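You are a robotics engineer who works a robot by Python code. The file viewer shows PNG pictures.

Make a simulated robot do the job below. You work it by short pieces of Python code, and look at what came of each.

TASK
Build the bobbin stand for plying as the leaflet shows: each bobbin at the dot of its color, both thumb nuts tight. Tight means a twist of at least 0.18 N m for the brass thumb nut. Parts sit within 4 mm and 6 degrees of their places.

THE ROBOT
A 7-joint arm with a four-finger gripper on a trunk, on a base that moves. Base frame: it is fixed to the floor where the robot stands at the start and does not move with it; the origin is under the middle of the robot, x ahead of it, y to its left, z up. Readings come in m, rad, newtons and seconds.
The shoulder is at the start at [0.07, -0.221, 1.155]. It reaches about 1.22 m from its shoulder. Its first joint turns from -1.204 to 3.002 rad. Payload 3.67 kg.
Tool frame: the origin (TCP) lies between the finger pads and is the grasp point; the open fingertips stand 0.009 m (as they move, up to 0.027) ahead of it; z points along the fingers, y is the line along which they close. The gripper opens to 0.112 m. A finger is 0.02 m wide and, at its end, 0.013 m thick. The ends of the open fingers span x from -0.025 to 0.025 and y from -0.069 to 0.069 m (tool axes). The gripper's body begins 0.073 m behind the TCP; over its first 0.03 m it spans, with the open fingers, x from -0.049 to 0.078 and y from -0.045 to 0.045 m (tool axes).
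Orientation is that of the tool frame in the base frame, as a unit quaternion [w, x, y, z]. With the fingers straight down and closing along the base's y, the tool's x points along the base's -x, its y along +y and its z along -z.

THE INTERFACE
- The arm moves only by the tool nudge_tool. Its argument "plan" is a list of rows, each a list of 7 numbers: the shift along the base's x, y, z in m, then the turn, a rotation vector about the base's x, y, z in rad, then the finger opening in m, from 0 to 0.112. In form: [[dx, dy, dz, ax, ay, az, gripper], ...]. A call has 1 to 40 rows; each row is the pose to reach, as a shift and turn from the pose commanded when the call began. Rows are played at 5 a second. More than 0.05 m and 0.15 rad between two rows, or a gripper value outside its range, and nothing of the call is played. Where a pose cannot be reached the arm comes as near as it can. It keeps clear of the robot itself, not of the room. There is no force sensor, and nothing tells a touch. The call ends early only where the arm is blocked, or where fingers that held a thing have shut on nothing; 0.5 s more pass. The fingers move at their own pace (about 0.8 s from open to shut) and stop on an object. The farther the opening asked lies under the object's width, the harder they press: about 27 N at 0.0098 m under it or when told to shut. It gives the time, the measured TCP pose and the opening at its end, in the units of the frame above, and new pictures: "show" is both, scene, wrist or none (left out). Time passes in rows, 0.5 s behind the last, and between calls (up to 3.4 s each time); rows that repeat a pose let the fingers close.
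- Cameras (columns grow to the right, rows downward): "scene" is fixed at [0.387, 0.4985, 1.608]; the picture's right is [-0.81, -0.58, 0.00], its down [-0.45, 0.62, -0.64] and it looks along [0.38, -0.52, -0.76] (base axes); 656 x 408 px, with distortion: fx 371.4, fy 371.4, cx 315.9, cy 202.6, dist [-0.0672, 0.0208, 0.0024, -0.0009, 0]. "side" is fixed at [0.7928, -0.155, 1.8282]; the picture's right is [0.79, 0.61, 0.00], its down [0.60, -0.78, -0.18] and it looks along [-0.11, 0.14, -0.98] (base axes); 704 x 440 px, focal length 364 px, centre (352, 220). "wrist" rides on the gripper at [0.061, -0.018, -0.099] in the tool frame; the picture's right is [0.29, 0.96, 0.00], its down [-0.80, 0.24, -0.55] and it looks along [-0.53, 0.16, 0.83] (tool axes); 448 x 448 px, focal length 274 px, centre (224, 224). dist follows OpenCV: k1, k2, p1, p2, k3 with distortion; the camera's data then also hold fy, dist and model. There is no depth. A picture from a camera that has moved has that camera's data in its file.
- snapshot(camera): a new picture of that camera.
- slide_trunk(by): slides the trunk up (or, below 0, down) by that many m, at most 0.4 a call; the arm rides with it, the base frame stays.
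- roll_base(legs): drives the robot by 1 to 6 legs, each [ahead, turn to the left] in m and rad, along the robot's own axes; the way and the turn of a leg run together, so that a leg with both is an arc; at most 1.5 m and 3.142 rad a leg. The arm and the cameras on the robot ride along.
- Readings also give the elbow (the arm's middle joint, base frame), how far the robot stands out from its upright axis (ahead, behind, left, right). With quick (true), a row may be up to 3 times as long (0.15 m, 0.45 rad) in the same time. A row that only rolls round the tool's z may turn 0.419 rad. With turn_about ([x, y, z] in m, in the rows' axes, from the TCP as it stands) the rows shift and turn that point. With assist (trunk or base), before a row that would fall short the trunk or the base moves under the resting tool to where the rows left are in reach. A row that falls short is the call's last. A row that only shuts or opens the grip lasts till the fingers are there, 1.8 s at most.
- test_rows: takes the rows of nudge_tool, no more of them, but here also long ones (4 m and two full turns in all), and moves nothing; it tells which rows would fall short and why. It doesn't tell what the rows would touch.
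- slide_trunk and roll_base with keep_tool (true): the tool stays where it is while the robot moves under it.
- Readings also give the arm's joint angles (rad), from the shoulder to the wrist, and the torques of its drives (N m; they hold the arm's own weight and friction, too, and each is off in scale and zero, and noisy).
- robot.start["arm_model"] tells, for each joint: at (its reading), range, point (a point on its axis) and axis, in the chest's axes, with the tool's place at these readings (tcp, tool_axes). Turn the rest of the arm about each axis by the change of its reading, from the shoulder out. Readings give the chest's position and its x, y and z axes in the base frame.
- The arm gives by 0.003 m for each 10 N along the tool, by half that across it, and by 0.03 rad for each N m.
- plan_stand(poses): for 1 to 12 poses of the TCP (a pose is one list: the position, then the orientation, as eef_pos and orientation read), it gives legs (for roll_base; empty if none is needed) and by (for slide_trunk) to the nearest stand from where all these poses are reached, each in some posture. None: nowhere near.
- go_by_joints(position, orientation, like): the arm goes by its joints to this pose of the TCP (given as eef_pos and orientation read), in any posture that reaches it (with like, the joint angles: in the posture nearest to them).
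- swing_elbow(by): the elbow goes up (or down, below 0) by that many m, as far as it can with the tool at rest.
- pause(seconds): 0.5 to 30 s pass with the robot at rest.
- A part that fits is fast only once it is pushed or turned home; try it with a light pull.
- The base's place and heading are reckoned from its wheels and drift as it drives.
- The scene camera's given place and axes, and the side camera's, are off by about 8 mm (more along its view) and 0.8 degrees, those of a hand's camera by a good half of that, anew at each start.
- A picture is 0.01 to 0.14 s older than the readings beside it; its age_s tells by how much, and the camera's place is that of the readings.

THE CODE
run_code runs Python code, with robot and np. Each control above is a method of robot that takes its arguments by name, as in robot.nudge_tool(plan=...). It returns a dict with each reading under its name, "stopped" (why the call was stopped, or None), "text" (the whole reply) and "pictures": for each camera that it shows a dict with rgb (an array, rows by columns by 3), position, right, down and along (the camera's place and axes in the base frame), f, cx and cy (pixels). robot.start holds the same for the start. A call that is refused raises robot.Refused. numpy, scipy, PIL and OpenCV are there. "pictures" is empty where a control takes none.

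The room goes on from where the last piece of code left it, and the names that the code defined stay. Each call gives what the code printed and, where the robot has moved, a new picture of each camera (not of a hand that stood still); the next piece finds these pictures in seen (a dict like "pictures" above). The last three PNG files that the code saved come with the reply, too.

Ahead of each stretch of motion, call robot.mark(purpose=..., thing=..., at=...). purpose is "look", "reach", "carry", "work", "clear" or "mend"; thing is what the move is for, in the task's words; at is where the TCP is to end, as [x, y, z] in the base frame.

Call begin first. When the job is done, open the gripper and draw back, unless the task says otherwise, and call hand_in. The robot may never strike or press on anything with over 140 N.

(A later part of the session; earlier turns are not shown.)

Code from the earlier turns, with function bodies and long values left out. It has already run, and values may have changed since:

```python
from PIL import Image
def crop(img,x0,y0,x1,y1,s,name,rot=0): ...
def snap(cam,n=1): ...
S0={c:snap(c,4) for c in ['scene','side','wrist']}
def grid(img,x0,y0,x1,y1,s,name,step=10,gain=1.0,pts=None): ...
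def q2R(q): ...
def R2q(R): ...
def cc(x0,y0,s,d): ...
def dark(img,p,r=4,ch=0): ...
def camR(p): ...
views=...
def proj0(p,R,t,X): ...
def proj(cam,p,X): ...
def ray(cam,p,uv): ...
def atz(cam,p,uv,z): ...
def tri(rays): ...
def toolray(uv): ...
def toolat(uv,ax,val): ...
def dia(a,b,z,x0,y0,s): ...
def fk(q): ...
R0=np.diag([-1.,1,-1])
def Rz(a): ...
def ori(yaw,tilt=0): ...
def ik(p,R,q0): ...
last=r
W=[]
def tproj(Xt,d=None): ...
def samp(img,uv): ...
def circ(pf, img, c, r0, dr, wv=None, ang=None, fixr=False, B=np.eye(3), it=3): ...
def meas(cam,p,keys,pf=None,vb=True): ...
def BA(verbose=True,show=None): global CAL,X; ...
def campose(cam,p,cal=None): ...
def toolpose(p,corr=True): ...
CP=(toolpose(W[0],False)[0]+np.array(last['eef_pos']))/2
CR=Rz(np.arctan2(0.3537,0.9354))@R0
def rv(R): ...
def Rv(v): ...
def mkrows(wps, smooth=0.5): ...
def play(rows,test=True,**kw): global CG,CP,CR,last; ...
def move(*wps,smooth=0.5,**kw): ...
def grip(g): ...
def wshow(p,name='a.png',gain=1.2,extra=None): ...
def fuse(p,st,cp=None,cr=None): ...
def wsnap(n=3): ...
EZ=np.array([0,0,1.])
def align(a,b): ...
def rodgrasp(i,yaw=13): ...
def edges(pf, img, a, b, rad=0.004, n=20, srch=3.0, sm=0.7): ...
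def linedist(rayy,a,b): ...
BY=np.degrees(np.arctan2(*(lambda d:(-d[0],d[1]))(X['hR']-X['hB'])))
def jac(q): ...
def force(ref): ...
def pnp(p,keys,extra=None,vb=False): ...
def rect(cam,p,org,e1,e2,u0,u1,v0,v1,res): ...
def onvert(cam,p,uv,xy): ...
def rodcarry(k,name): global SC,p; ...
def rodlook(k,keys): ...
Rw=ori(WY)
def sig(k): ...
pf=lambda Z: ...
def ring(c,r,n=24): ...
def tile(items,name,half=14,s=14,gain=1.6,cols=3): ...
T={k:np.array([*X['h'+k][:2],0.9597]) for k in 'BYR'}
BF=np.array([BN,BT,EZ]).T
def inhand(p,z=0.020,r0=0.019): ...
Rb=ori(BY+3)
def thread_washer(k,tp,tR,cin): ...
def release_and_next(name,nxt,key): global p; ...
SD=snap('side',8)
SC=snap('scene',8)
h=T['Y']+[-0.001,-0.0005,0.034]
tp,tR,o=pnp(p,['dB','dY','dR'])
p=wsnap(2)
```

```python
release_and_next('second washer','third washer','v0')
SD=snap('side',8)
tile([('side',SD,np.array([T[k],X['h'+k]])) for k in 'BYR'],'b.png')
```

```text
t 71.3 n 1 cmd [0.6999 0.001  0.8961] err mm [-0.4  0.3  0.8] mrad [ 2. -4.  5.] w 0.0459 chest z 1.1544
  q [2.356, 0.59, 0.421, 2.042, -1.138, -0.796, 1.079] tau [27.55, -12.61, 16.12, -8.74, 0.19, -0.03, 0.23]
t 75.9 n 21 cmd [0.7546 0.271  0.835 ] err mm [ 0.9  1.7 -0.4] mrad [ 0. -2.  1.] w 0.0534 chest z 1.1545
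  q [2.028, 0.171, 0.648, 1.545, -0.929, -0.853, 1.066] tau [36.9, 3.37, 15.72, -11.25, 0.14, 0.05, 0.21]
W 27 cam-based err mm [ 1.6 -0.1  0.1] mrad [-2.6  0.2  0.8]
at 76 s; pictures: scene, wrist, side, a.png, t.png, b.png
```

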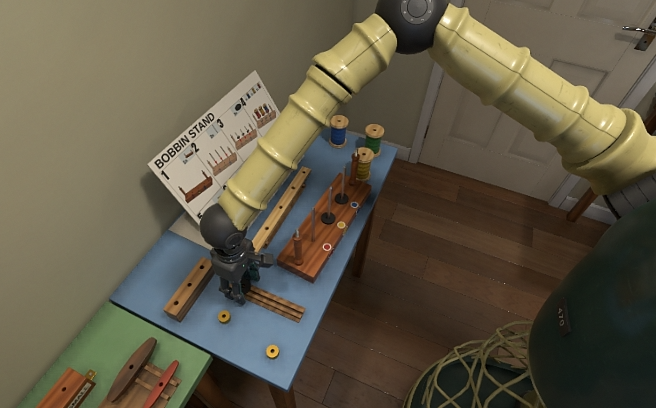

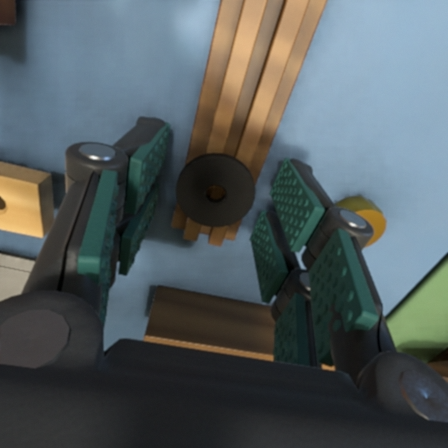

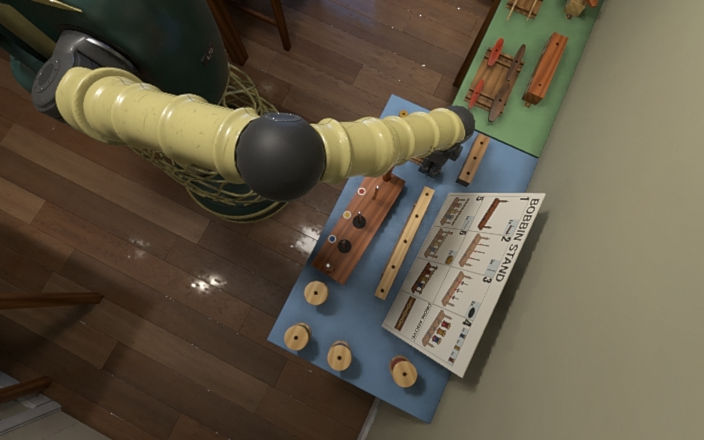

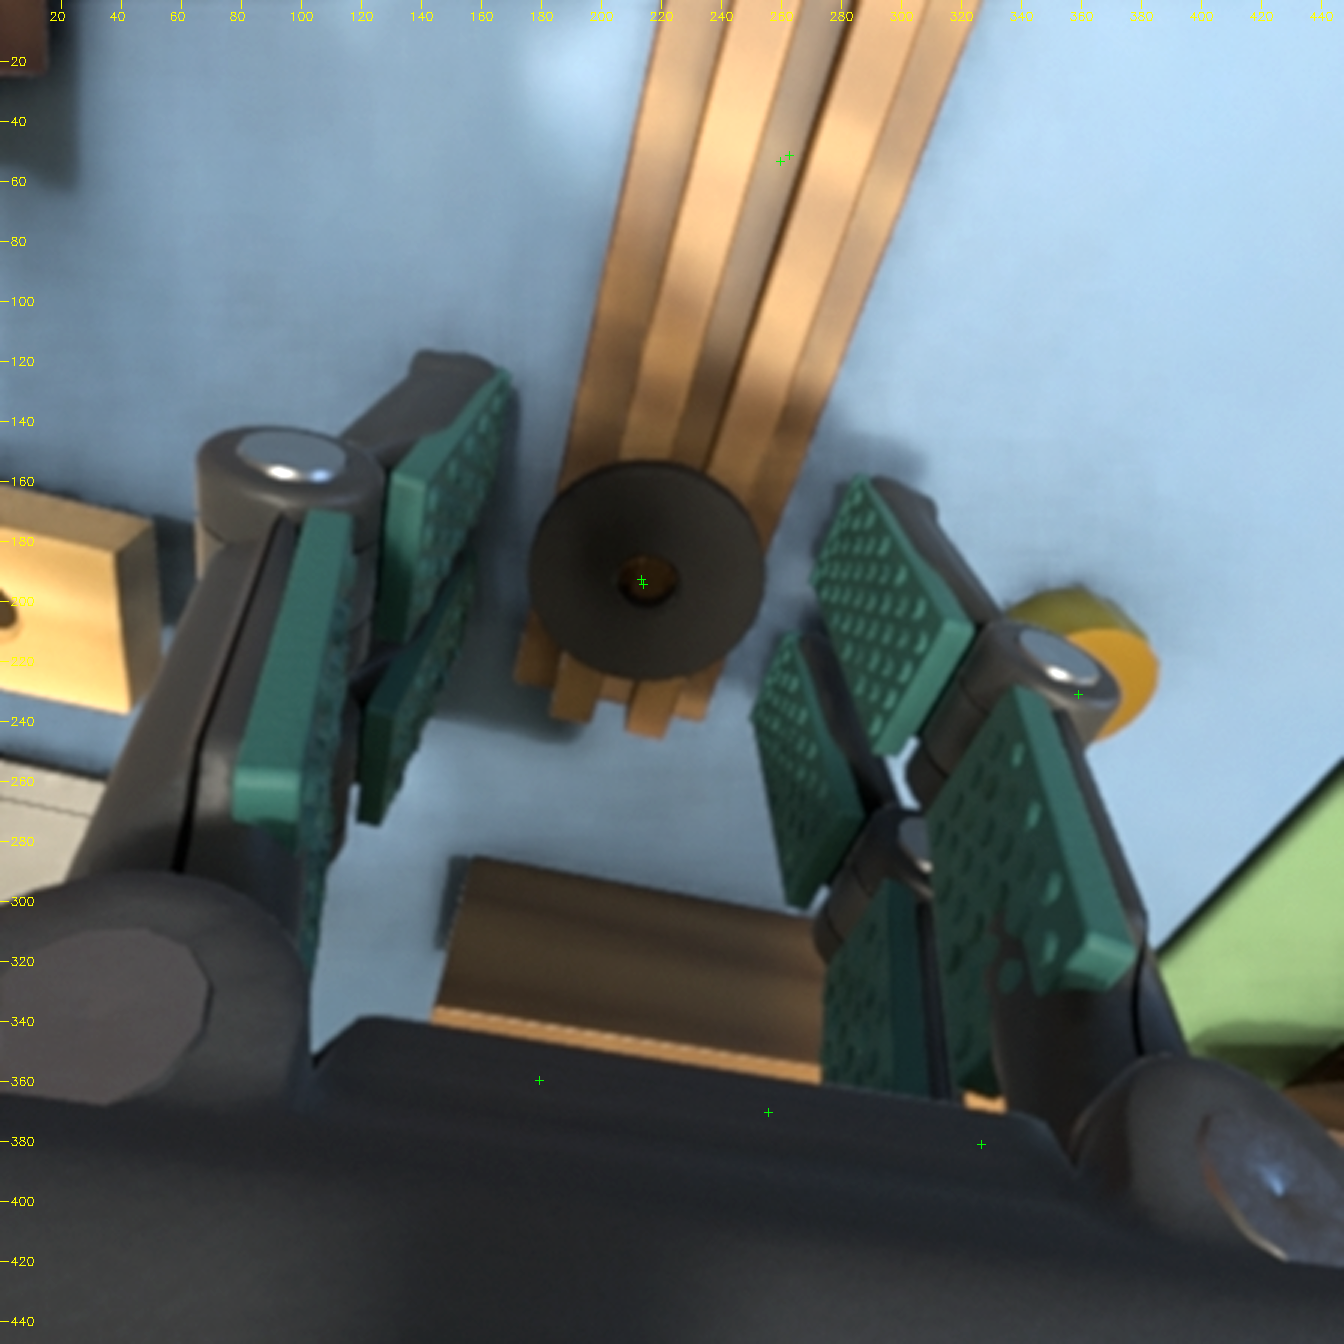

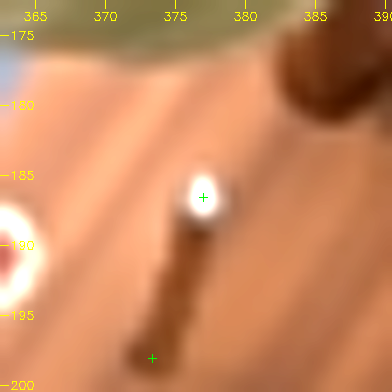

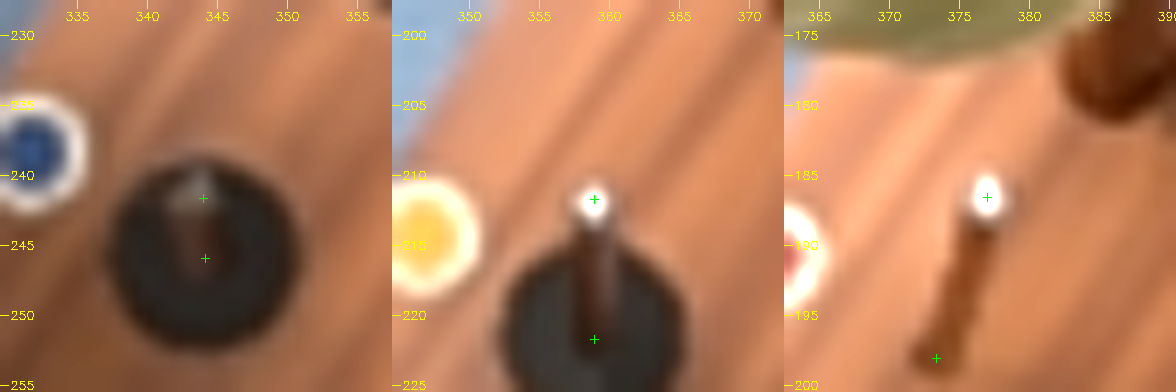

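```python
grip(0.031); assert 0.033<last['width']<0.039
h=T['R']+[0,-0.0005,0.034]
robot.mark(purpose='carry',thing='third washer',at=[*X['hR'][:2],0.90])
move((CP+[0,0.0,0.19],CR,None,0.16),([h[0],h[1],1.02],Rb,None,0.18),(h,Rb,None,0.08))
p=wsnap(); inhand(p); tp,tR,o=pnp(p,['dY','dR']); wshow(p)
```

```text
t 76.6 n 1 cmd [0.7546 0.271  0.835 ] err mm [1.  1.7 1.3] mrad [ 0. -2.  1.] w 0.0364 chest z 1.1545
  q [2.028, 0.171, 0.648, 1.543, -0.929, -0.853, 1.066] tau [36.41, 2.78, 15.6, -11.86, 0.13, 0.05, 0.23]
t 80.3 n 16 cmd [0.6938 0.0768 0.995 ] err mm [0.9 1.8 1.2] mrad [ 4. -2. -3.] w 0.0364 chest z 1.1571
  q [2.423, 0.517, 0.562, 1.977, -0.965, -0.939, 1.072] tau [28.51, -9.83, 16.11, -11.71, 0.07, -0.03, 0.27]
W 28 cam-based err mm [-0.5  1.6  1.4] mrad [ 2.6  1.5 -1.3]
inhand [ 0.0004 -0.0002  0.02  ] 0.019139433608045285 7.320841136960153e-05 hole [ 0.0012 -0.0002  0.02  ] 0.004019843015309792 0.00019682730822353925
pnp [0.6945 0.0776 0.9957] vs cmd [0.7 0.7 0.7] [ 2.2 -0.2 -1.8] rms 0.02
at 80 s; pictures: scene, wrist, side, a.png
```

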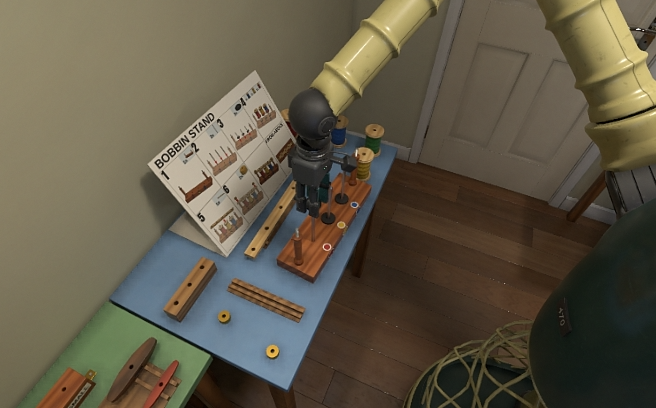

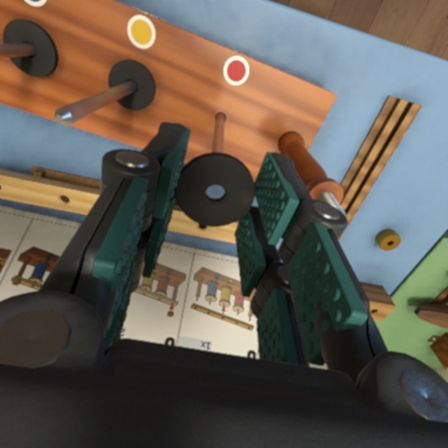

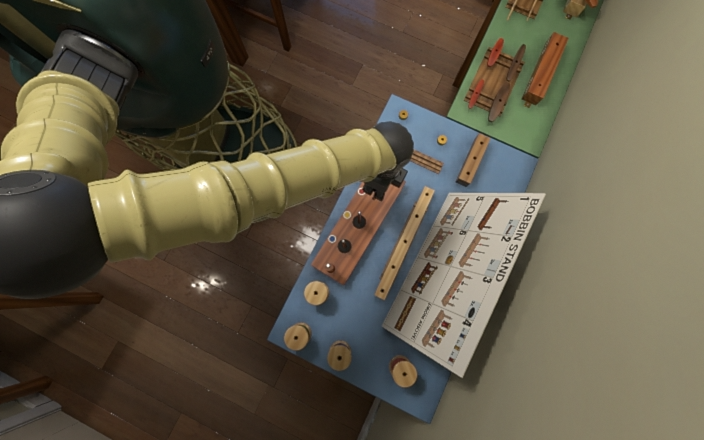

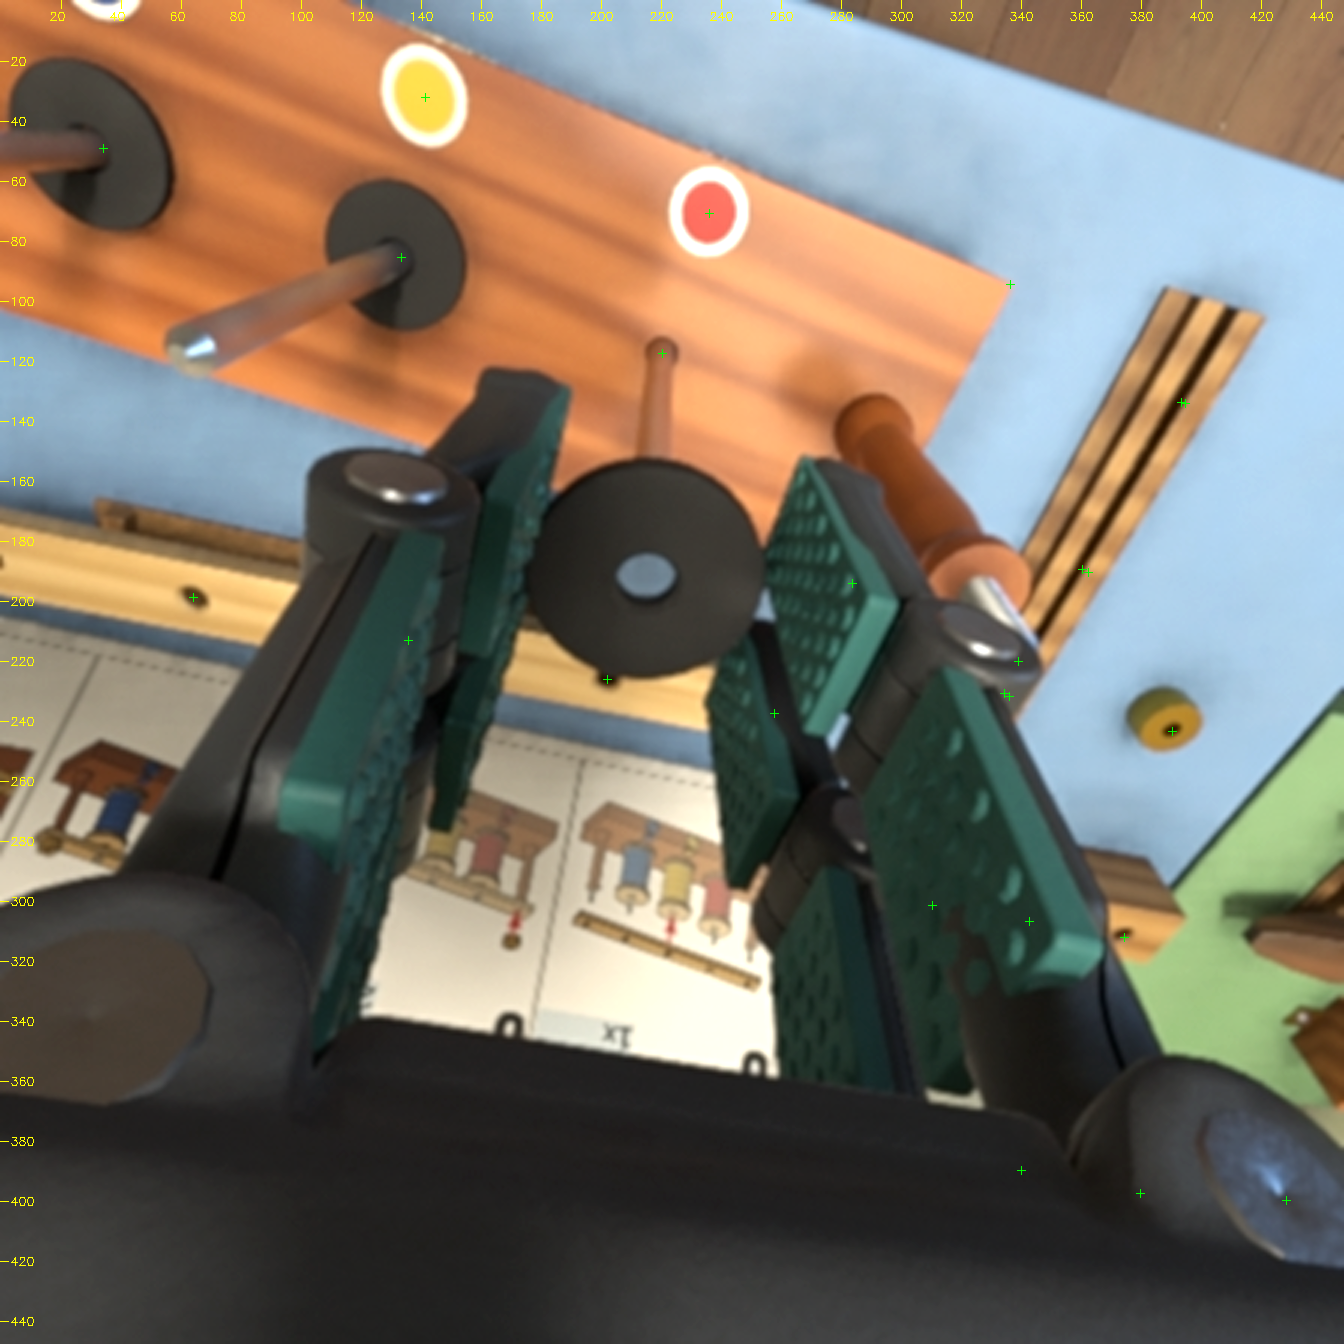

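```python
tp,tR,o=pnp(p,['dY','dR','b1','n0'],extra=cc(0,0,3,dict(c3=(1010,285))))
views.append(dict(cam='wrist',p=p,obs=o))
print('Y tip',(atz('wrist',p,(179/3-.5,352/3-.5),0.9607)-X['hY'])@BF*1000)
thread_washer('R',tp,tR,np.array([0.0002,0,0.024]))
p=wsnap(2); grid(p['rgb'],120,90,310,360,4,'a.png',gain=1.6)
pp=W[22]; pf=lambda Z: proj('wrist',pp,Z)
print(circ(pf,pp['rgb'],X['oY'],0.030,0.003,None,ang=range(10,200,5)))
grid(pp['rgb'],0,0,130,130,9,'b.png',pts=pf(np.vstack([ring(X['oY'],0.030),ring(X['oY']-[0,0,0.006],0.030),ring(X['oY']-[0,0,0.086],0.030),ring(X['oY'],0.005,12)])))
```

```text
pnp [0.6941 0.0773 0.9959] vs cmd [0.3 0.5 0.9] [ 3.2 -2.1 -2.6] rms 0.2
Y tip [ -3.911   -1.3157 127.0911]
corr [-0.1941  0.005   0.    ]
t 82.7 n 10 cmd [0.6918 0.0782 0.8951] err mm [ 2.   1.  -1.2] mrad [ 4.  0. -1.] w 0.0364 chest z 1.153
  q [2.295, 0.463, 0.503, 1.984, -1.072, -0.78, 1.145] tau [30.24, -7.01, 15.48, -9.55, 0.19, 0.08, 0.29]
W 29 cam-based err mm [1.3 0.5 1.6] mrad [ 3.4 -0.2 -2.3]
(array([ 0.7293, -0.2165,  0.8874]), np.float64(0.028880424726281936), np.float64(6.409880658906492e-05))
at 83 s; pictures: scene, wrist, side, a.png, b.png
```

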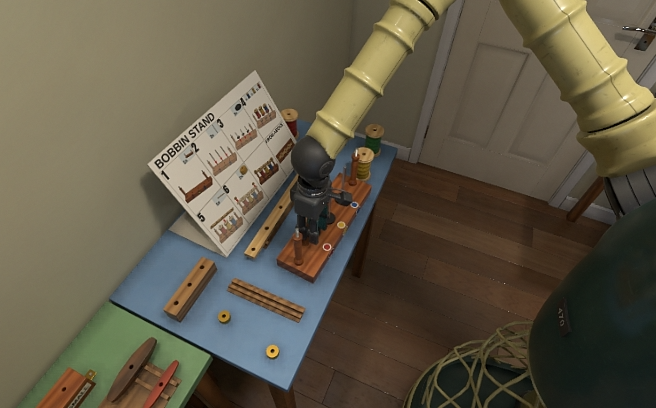

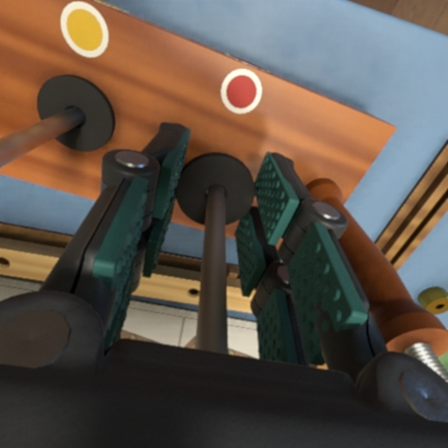

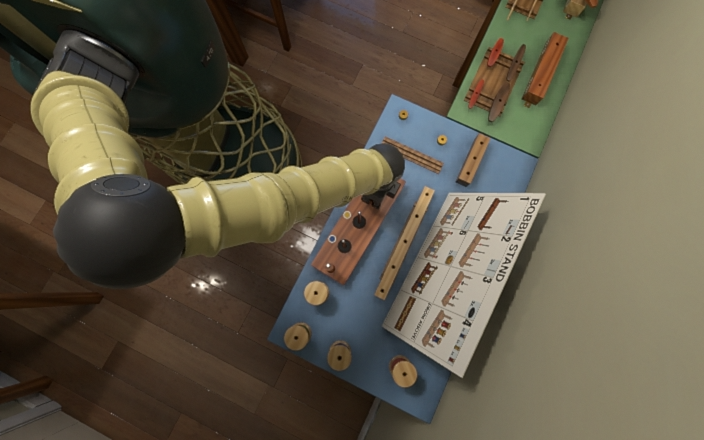

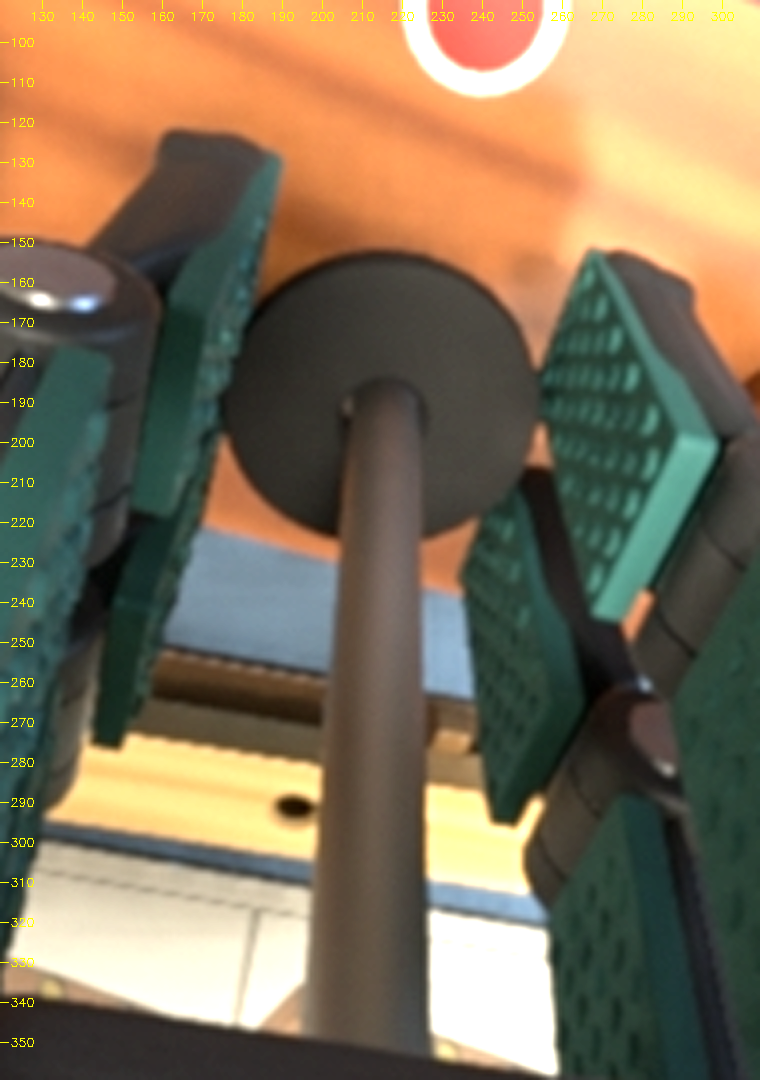

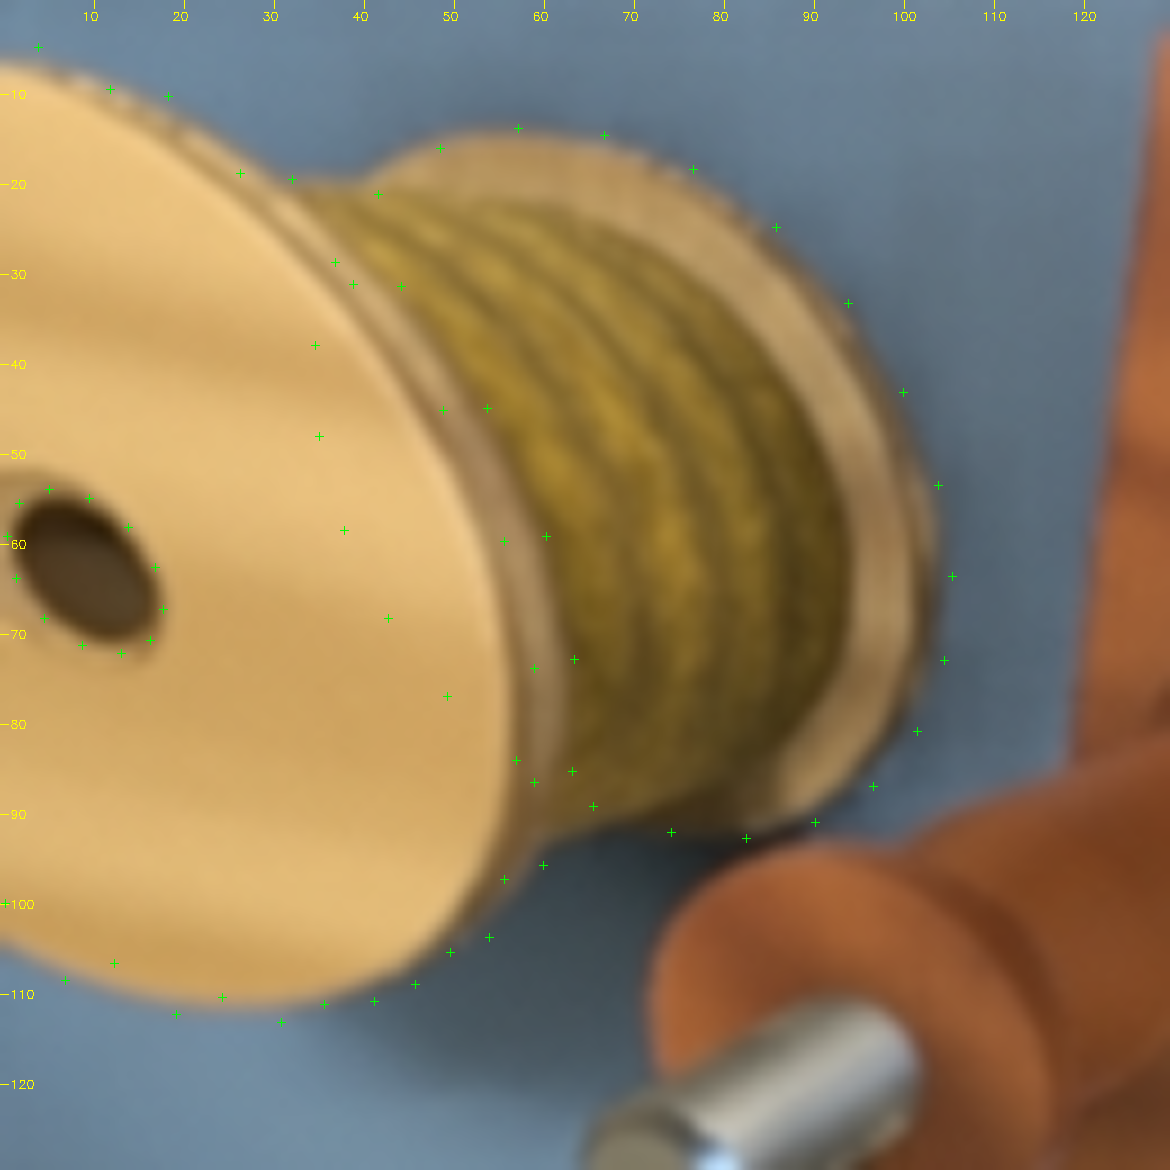

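```python
BA(show='ol')
e0=np.array(robot.start['eef_pos'])
for uv in [(270.3,254.5),(259.5,266.6),(266.5,250.5)]:
    print([((atz('side',S0['side'],uv,e0[2]+dz)-e0)@R0).round(3) for dz in (0.09,0.115,0.14)])
for uv in [(405,67.6),(407.6,53.2)]:
    t,d=ray('scene',S0['scene'],uv); print([((t+d*(e0[1]+y-t[1])/d[1]-e0)@R0).round(3) for y in (0.015,0.025)])
n=np.cross(X['lt0']-X['lf'],EZ); n/=np.linalg.norm(n); print('lateral',(X['oR']-X['lf'])@n,n)
for k in ('oR','oB','oY'):
    print(k,robot.test_rows(plan=[[0,0,0.12,0,0,0,0.08],[*(X[k]+[0,0,0.12]-CP),*rv(ori(97)@CR.T),0.08],[*(X[k]-CP),*rv(ori(97)@CR.T),0.08]])['text'])
```

```text
scene rms 0.19 [-0.  0. -0. -0.  0.  0.] {}
side rms 0.26 [-0. -0. -0.  0.  0.  0.] {}
wrist rms 0.2 [-0.1  2.3 -0.3  0.  -0.5  2.4] {}
wrist rms 0.32 [ 0.1  0.1  0.3  0.8 -0.  -0.2] {}
wrist rms 0.25 [-0.6 -0.3 -0.6 -0.5  0.3  0.5] {}
wrist rms 0.55 [ 0.2  0.1 -0.2  0.1 -0.1 -0.1] {}
wrist rms 0.16 [-0.2 -0.  -0.1  0.1  0.5  0.6] {}
wrist rms 0.09 [ 0.2  0.   0.2  0.  -0.2  0.5] {}
wrist rms 0.22 [-0.6  0.3 -0.1  0.3  0.7 -0.7] {}
wrist rms 0.06 [ 0.2  0.1 -0.1  0.1 -0.1  0. ] {}
wrist rms 0.23 [ 0.3  0.5  0.1 -0.4 -0.1  0.6] {}
wrist rms 0.1 [-0.3 -0.7  0.3 -0.2 -0.  -0.8] {}
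wrist rms 0.33 [ 0.2 -0.   0.5  0.1 -0.3  0.3] {}
wrist rms 0.16 [ 0.3 -0.3  0.1 -0.1 -0.4 -1.1] {}
scene [ 0.0007  0.0042 -0.0045 -0.0033  0.0032 -0.0079] [0.0025 0.0023 0.0017 0.0023 0.0026 0.0018]
side [-0.0014 -0.0001  0.0131  0.0084  0.003  -0.0057] [0.0032 0.003  0.0017 0.0031 0.0033 0.0016]
wrist [ 0.0032 -0.0004  0.0032 -0.0095  0.0066  0.0081] [0.0002 0.0003 0.0003 0.0016 0.0013 0.0011]
lf [ 0.9171 -0.1819  0.8024] [2. 1. 2.]
lt0 [ 1.0664 -0.1566  1.0639] [2.1 1.7 3.1]
lt1 [0.9972 0.2575 1.0651] [2.1 1.5 2.6]
oB [ 0.8701 -0.3011  0.8873] [0.9 0.8 0.8]
oG [ 0.7584 -0.329   0.8874] [0.7 0.8 0.8]
oR [ 1.0175 -0.2343  0.8874] [1.1 0.7 0.7]
oY [ 0.7289 -0.216   0.8874] [0.5 0.6 0.7]
[array([-0.049,  0.018, -0.09 ]), array([-0.055,  0.019, -0.115]), array([-0.061,  0.021, -0.14 ])]
[array([-0.048, -0.009, -0.09 ]), array([-0.054, -0.006, -0.115]), array([-0.059, -0.004, -0.14 ])]
[array([-0.04 ,  0.019, -0.09 ]), array([-0.046,  0.02 , -0.115]), array([-0.052,  0.022, -0.14 ])]
[array([-0.048,  0.015, -0.083]), array([-0.044,  0.025, -0.089])]
[array([-0.049,  0.015, -0.116]), array([-0.045,  0.025, -0.121])]
lateral 0.06845894334060056 [ 0.1675 -0.9859  0.    ]
oR every row is in reach
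oB every row is in reach
oY every row is in reach
at 83 s; pictures: scene, wrist, side
```

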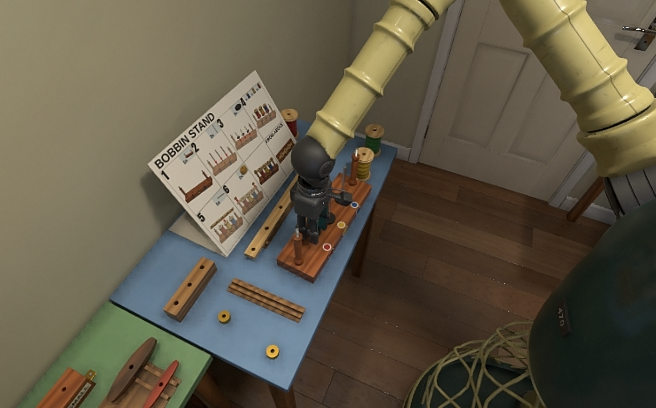

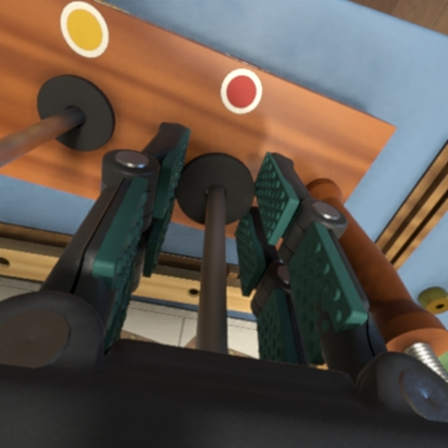

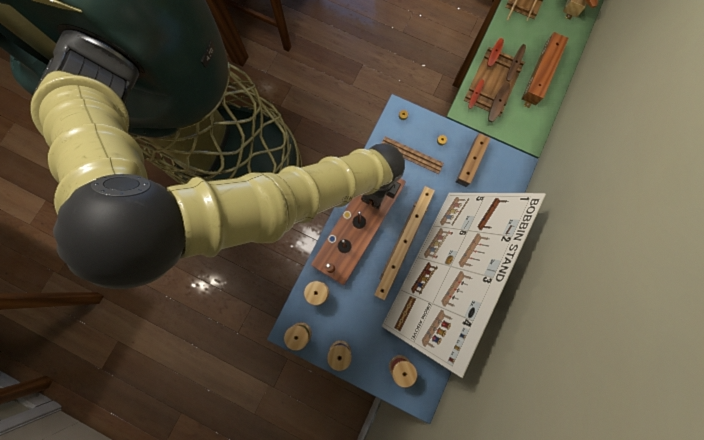

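```python
robot.mark(purpose='clear',thing='third washer',at=[CP[0],CP[1],1.02])
grip(0.046)
Rq=ori(BY+90)
g=X['oB']+[-0.0005,0,0.003]
robot.mark(purpose='reach',thing='blue bobbin',at=g.tolist())
move(([CP[0],CP[1],1.025],CR,0.046,0.15),(g+[0,0,0.085],Rq,0.08,0.19),(g,Rq,0.08,0.11))
p=wsnap(2); wshow(p)
SD=snap('side',8)
T['B']=X['hB']+BF@[-0.0016,-0.0018,0.127]; T['Y']=X['hY']+BF@[-0.0037,-0.001,0.127]
def tile(items,name,half=14,s=14,gain=1.6,cols=3):
    ims=[]
    for cam,pp,Z in items:
        uv=proj(cam,pp,Z); c=np.clip(uv[0].round().astype(int),half,np.array(pp['rgb'].shape[1::-1])-half)
        grid(pp['rgb'],c[0]-half,c[1]-half,c[0]+half,c[1]+half,s,'t.bmp',step=5,gain=gain,pts=uv); ims.append(np.array(Image.open('t.bmp')))
    while len(ims)%cols: ims.append(ims[0]*0)
    Image.fromarray(np.vstack([np.hstack(ims[i:i+cols]) for i in range(0,len(ims),cols)])).save(name)
tile([('side',SD,np.array([T[k],X['h'+k]])) for k in 'BYR'],'b.png')
```

```text
t 83.3 n 1 cmd [0.6918 0.0782 0.8951] err mm [1.6 1.5 0.3] mrad [ 4.  0. -3.] w 0.0466 chest z 1.1531
  q [2.297, 0.463, 0.503, 1.984, -1.072, -0.78, 1.143] tau [30.12, -7.42, 15.47, -9.24, 0.2, -0.01, 0.21]
t 88.3 n 23 cmd [ 0.8696 -0.3011  0.8903] err mm [ 0.5  2.1 -0.9] mrad [ 8.  3. -1.] w 0.0803 chest z 1.1535
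  q [2.3, 1.124, 0.49, 1.637, -1.276, -1.166, -1.04] tau [23.88, -31.05, 21.98, -6.73, 0.12, 0.05, 0.24]
W 30 cam-based err mm [1.8 0.1 0.3] mrad [ 5.8  2.7 -1. ]
at 88 s; pictures: scene, wrist, side, a.png, b.png
```

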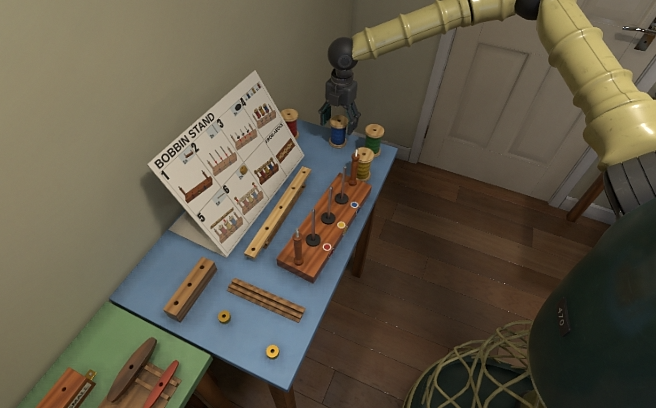

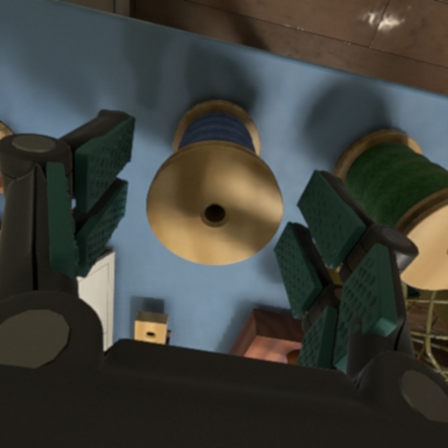

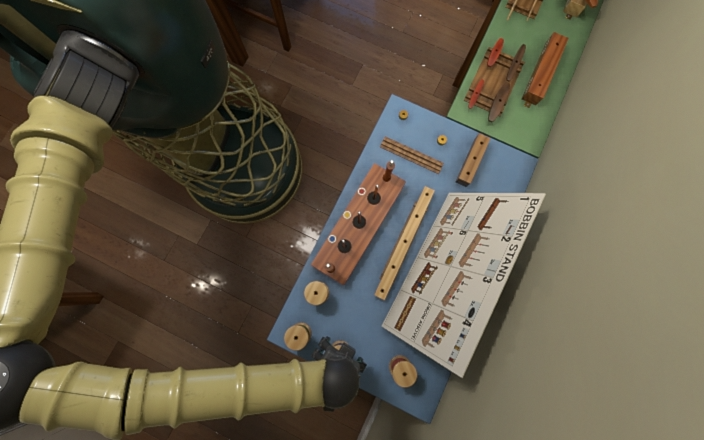

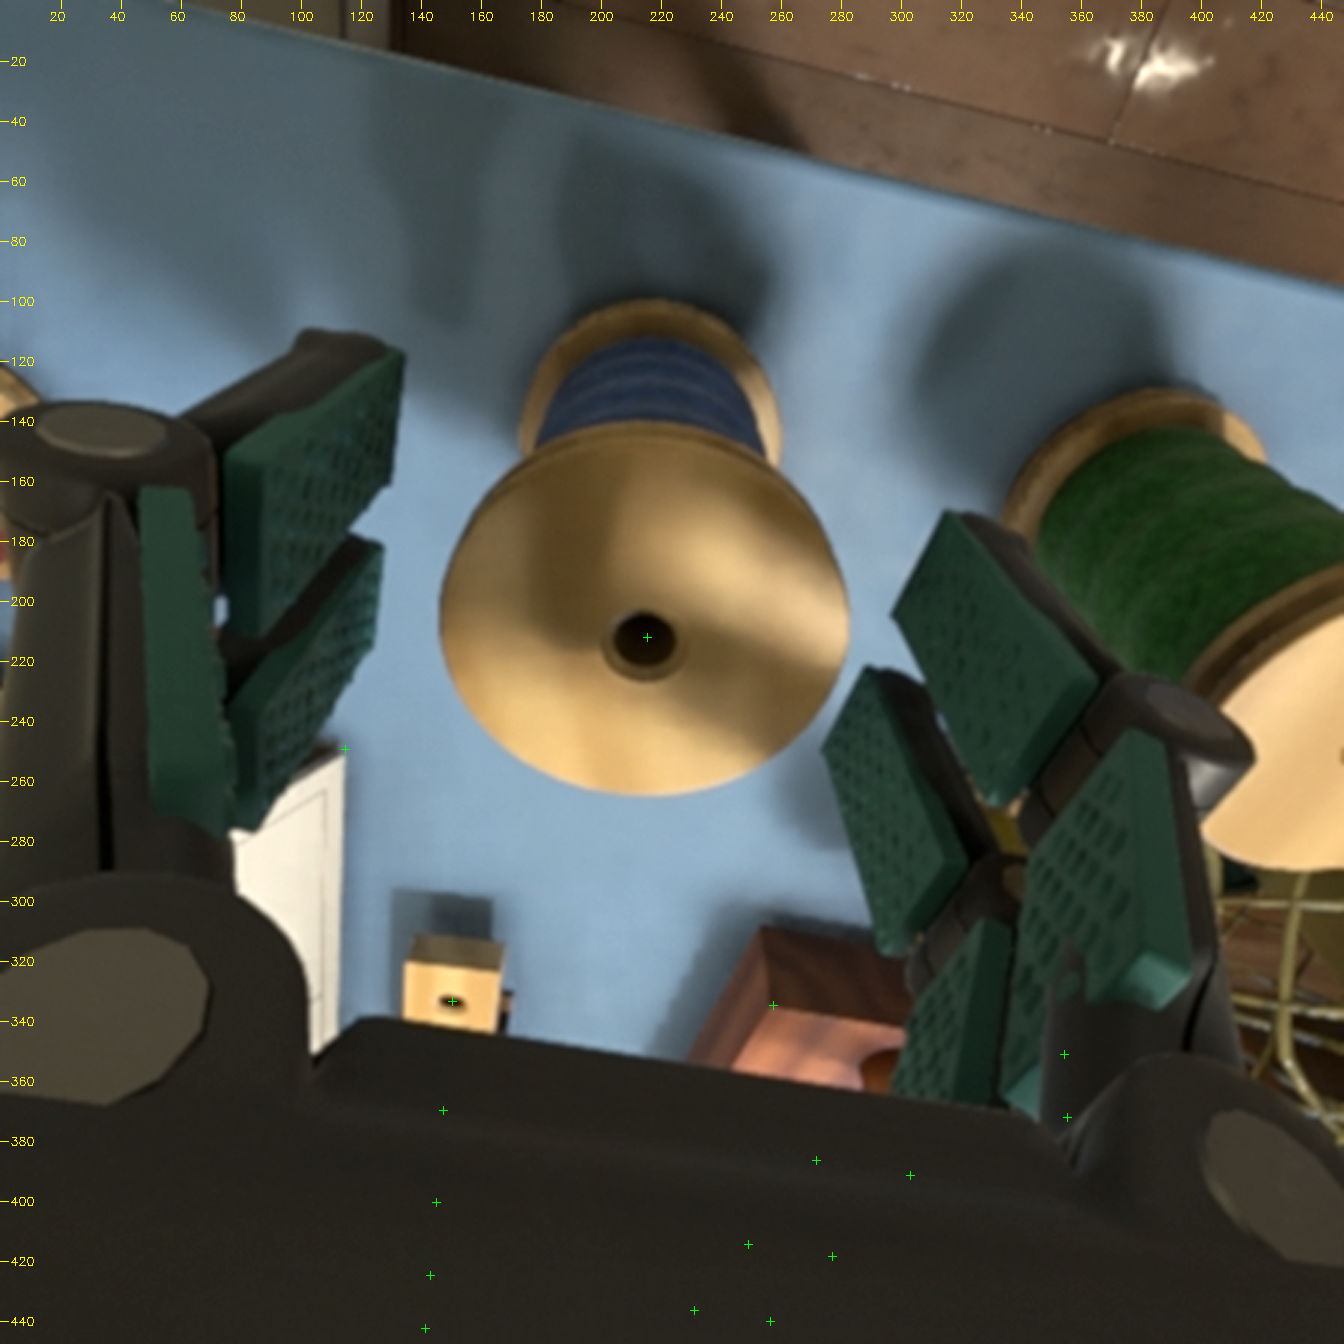

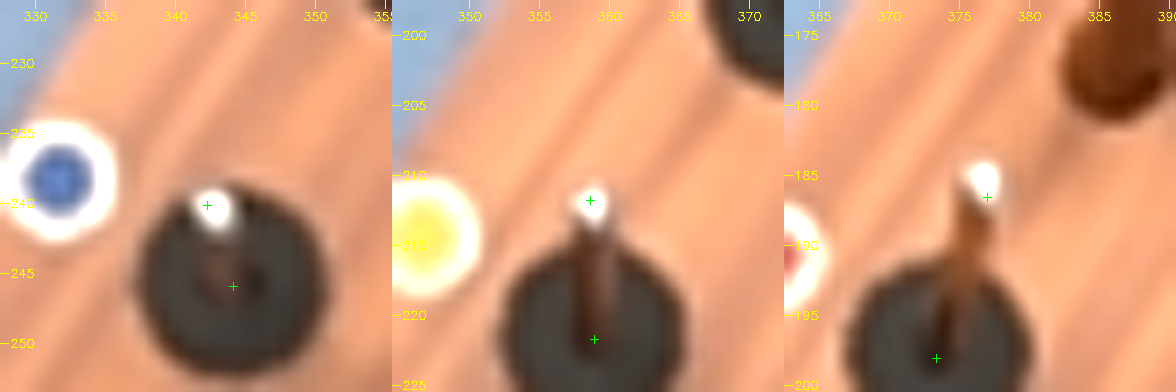

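```python
def bobhand(p,z0=0.003):
    c,r,e=circ(tproj,p['rgb'],[0,0,z0],0.0292,0.003,None,ang=range(115,250,5))
    c2,r2,e2=circ(tproj,p['rgb'],[0,0,z0+0.084],0.0295,0.004,(-1,0,1),ang=range(-80,85,5),fixr=True)
    c3,r3,e3=circ(tproj,p['rgb'],[0,0,z0+0.0015],0.0047,0.002,(1,1,0))
    print('top',c*1000,r*1000,round(e*1000,2),'hole',c3*1000,r3*1000,'bottom',c2*1000,round(e2*1000,2)); return c3,c2
pf=lambda Z: proj('wrist',p,Z)
c,r_,e=circ(pf,p['rgb'],X['oB'],0.0292,0.003,None,ang=range(10,185,5)); print(c,r_,e)
o=meas('wrist',p,['b0']); o['oB']=pf(c)[0]; o.update(cc(0,0,3,dict(c0=(773,1005),lf=(345,752))))
views.append(dict(cam='wrist',p=p,obs=o))
bobhand(p)
grip(0.04); assert 0.054<last['width']<0.062
h=T['B']+[0,-0.0005,0.099]
robot.mark(purpose='carry',thing='blue bobbin',at=[*X['hB'][:2],0.926])
move((CP+[0,0,0.10],CR,None,0.14),([0.80,-0.20,1.075],Rq,None,0.18),([h[0],h[1],1.078],Rq,None,0.17),(h,Rq,None,0.07))
p=wsnap(); ct,cb=bobhand(p); wshow(p)
```

```text
[ 0.8699 -0.2994  0.8873] 0.028864196937381133 6.910293484402655e-05
b0 [0.2 0.5] r 3.51 e 0.3 | 
top [-1.1223  0.4367  3.    ] 28.84614185146959 0.06 hole [-1.0695  0.4881  4.5   ] 4.489142426366296 bottom [ 0.4005  0.2373 87.    ] 0.24
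t 89.1 n 1 cmd [ 0.8696 -0.3011  0.8903] err mm [ 1.5  1.5 -0.7] mrad [ 3. -3. -1.] w 0.0557 chest z 1.1535
  q [2.302, 1.124, 0.489, 1.639, -1.279, -1.162, -1.035] tau [23.94, -31.89, 22.14, -7.44, 0.22, -0.02, 0.14]
t 92.6 n 16 cmd [ 0.7077 -0.078   1.0596] err mm [ 1.  -0.  -0.3] mrad [ 1. -1. -1.] w 0.0557 chest z 1.1558
  q [2.538, 0.922, 0.613, 2.037, -1.133, -1.262, -0.55] tau [23.27, -25.19, 20.34, -10.35, 0.17, 0.02, 0.23]
W 31 cam-based err mm [ 2.4  0.3 -0.1] mrad [ 0.9 -0.5  0.5]
top [-1.2459  0.3307  3.    ] 29.38712775130009 0.07 hole [-1.385   0.2676  4.5   ] 4.5474117137787875 bottom [ 0.0869 -0.4098 87.    ] 0.69
at 93 s; pictures: scene, wrist, side, a.png
```

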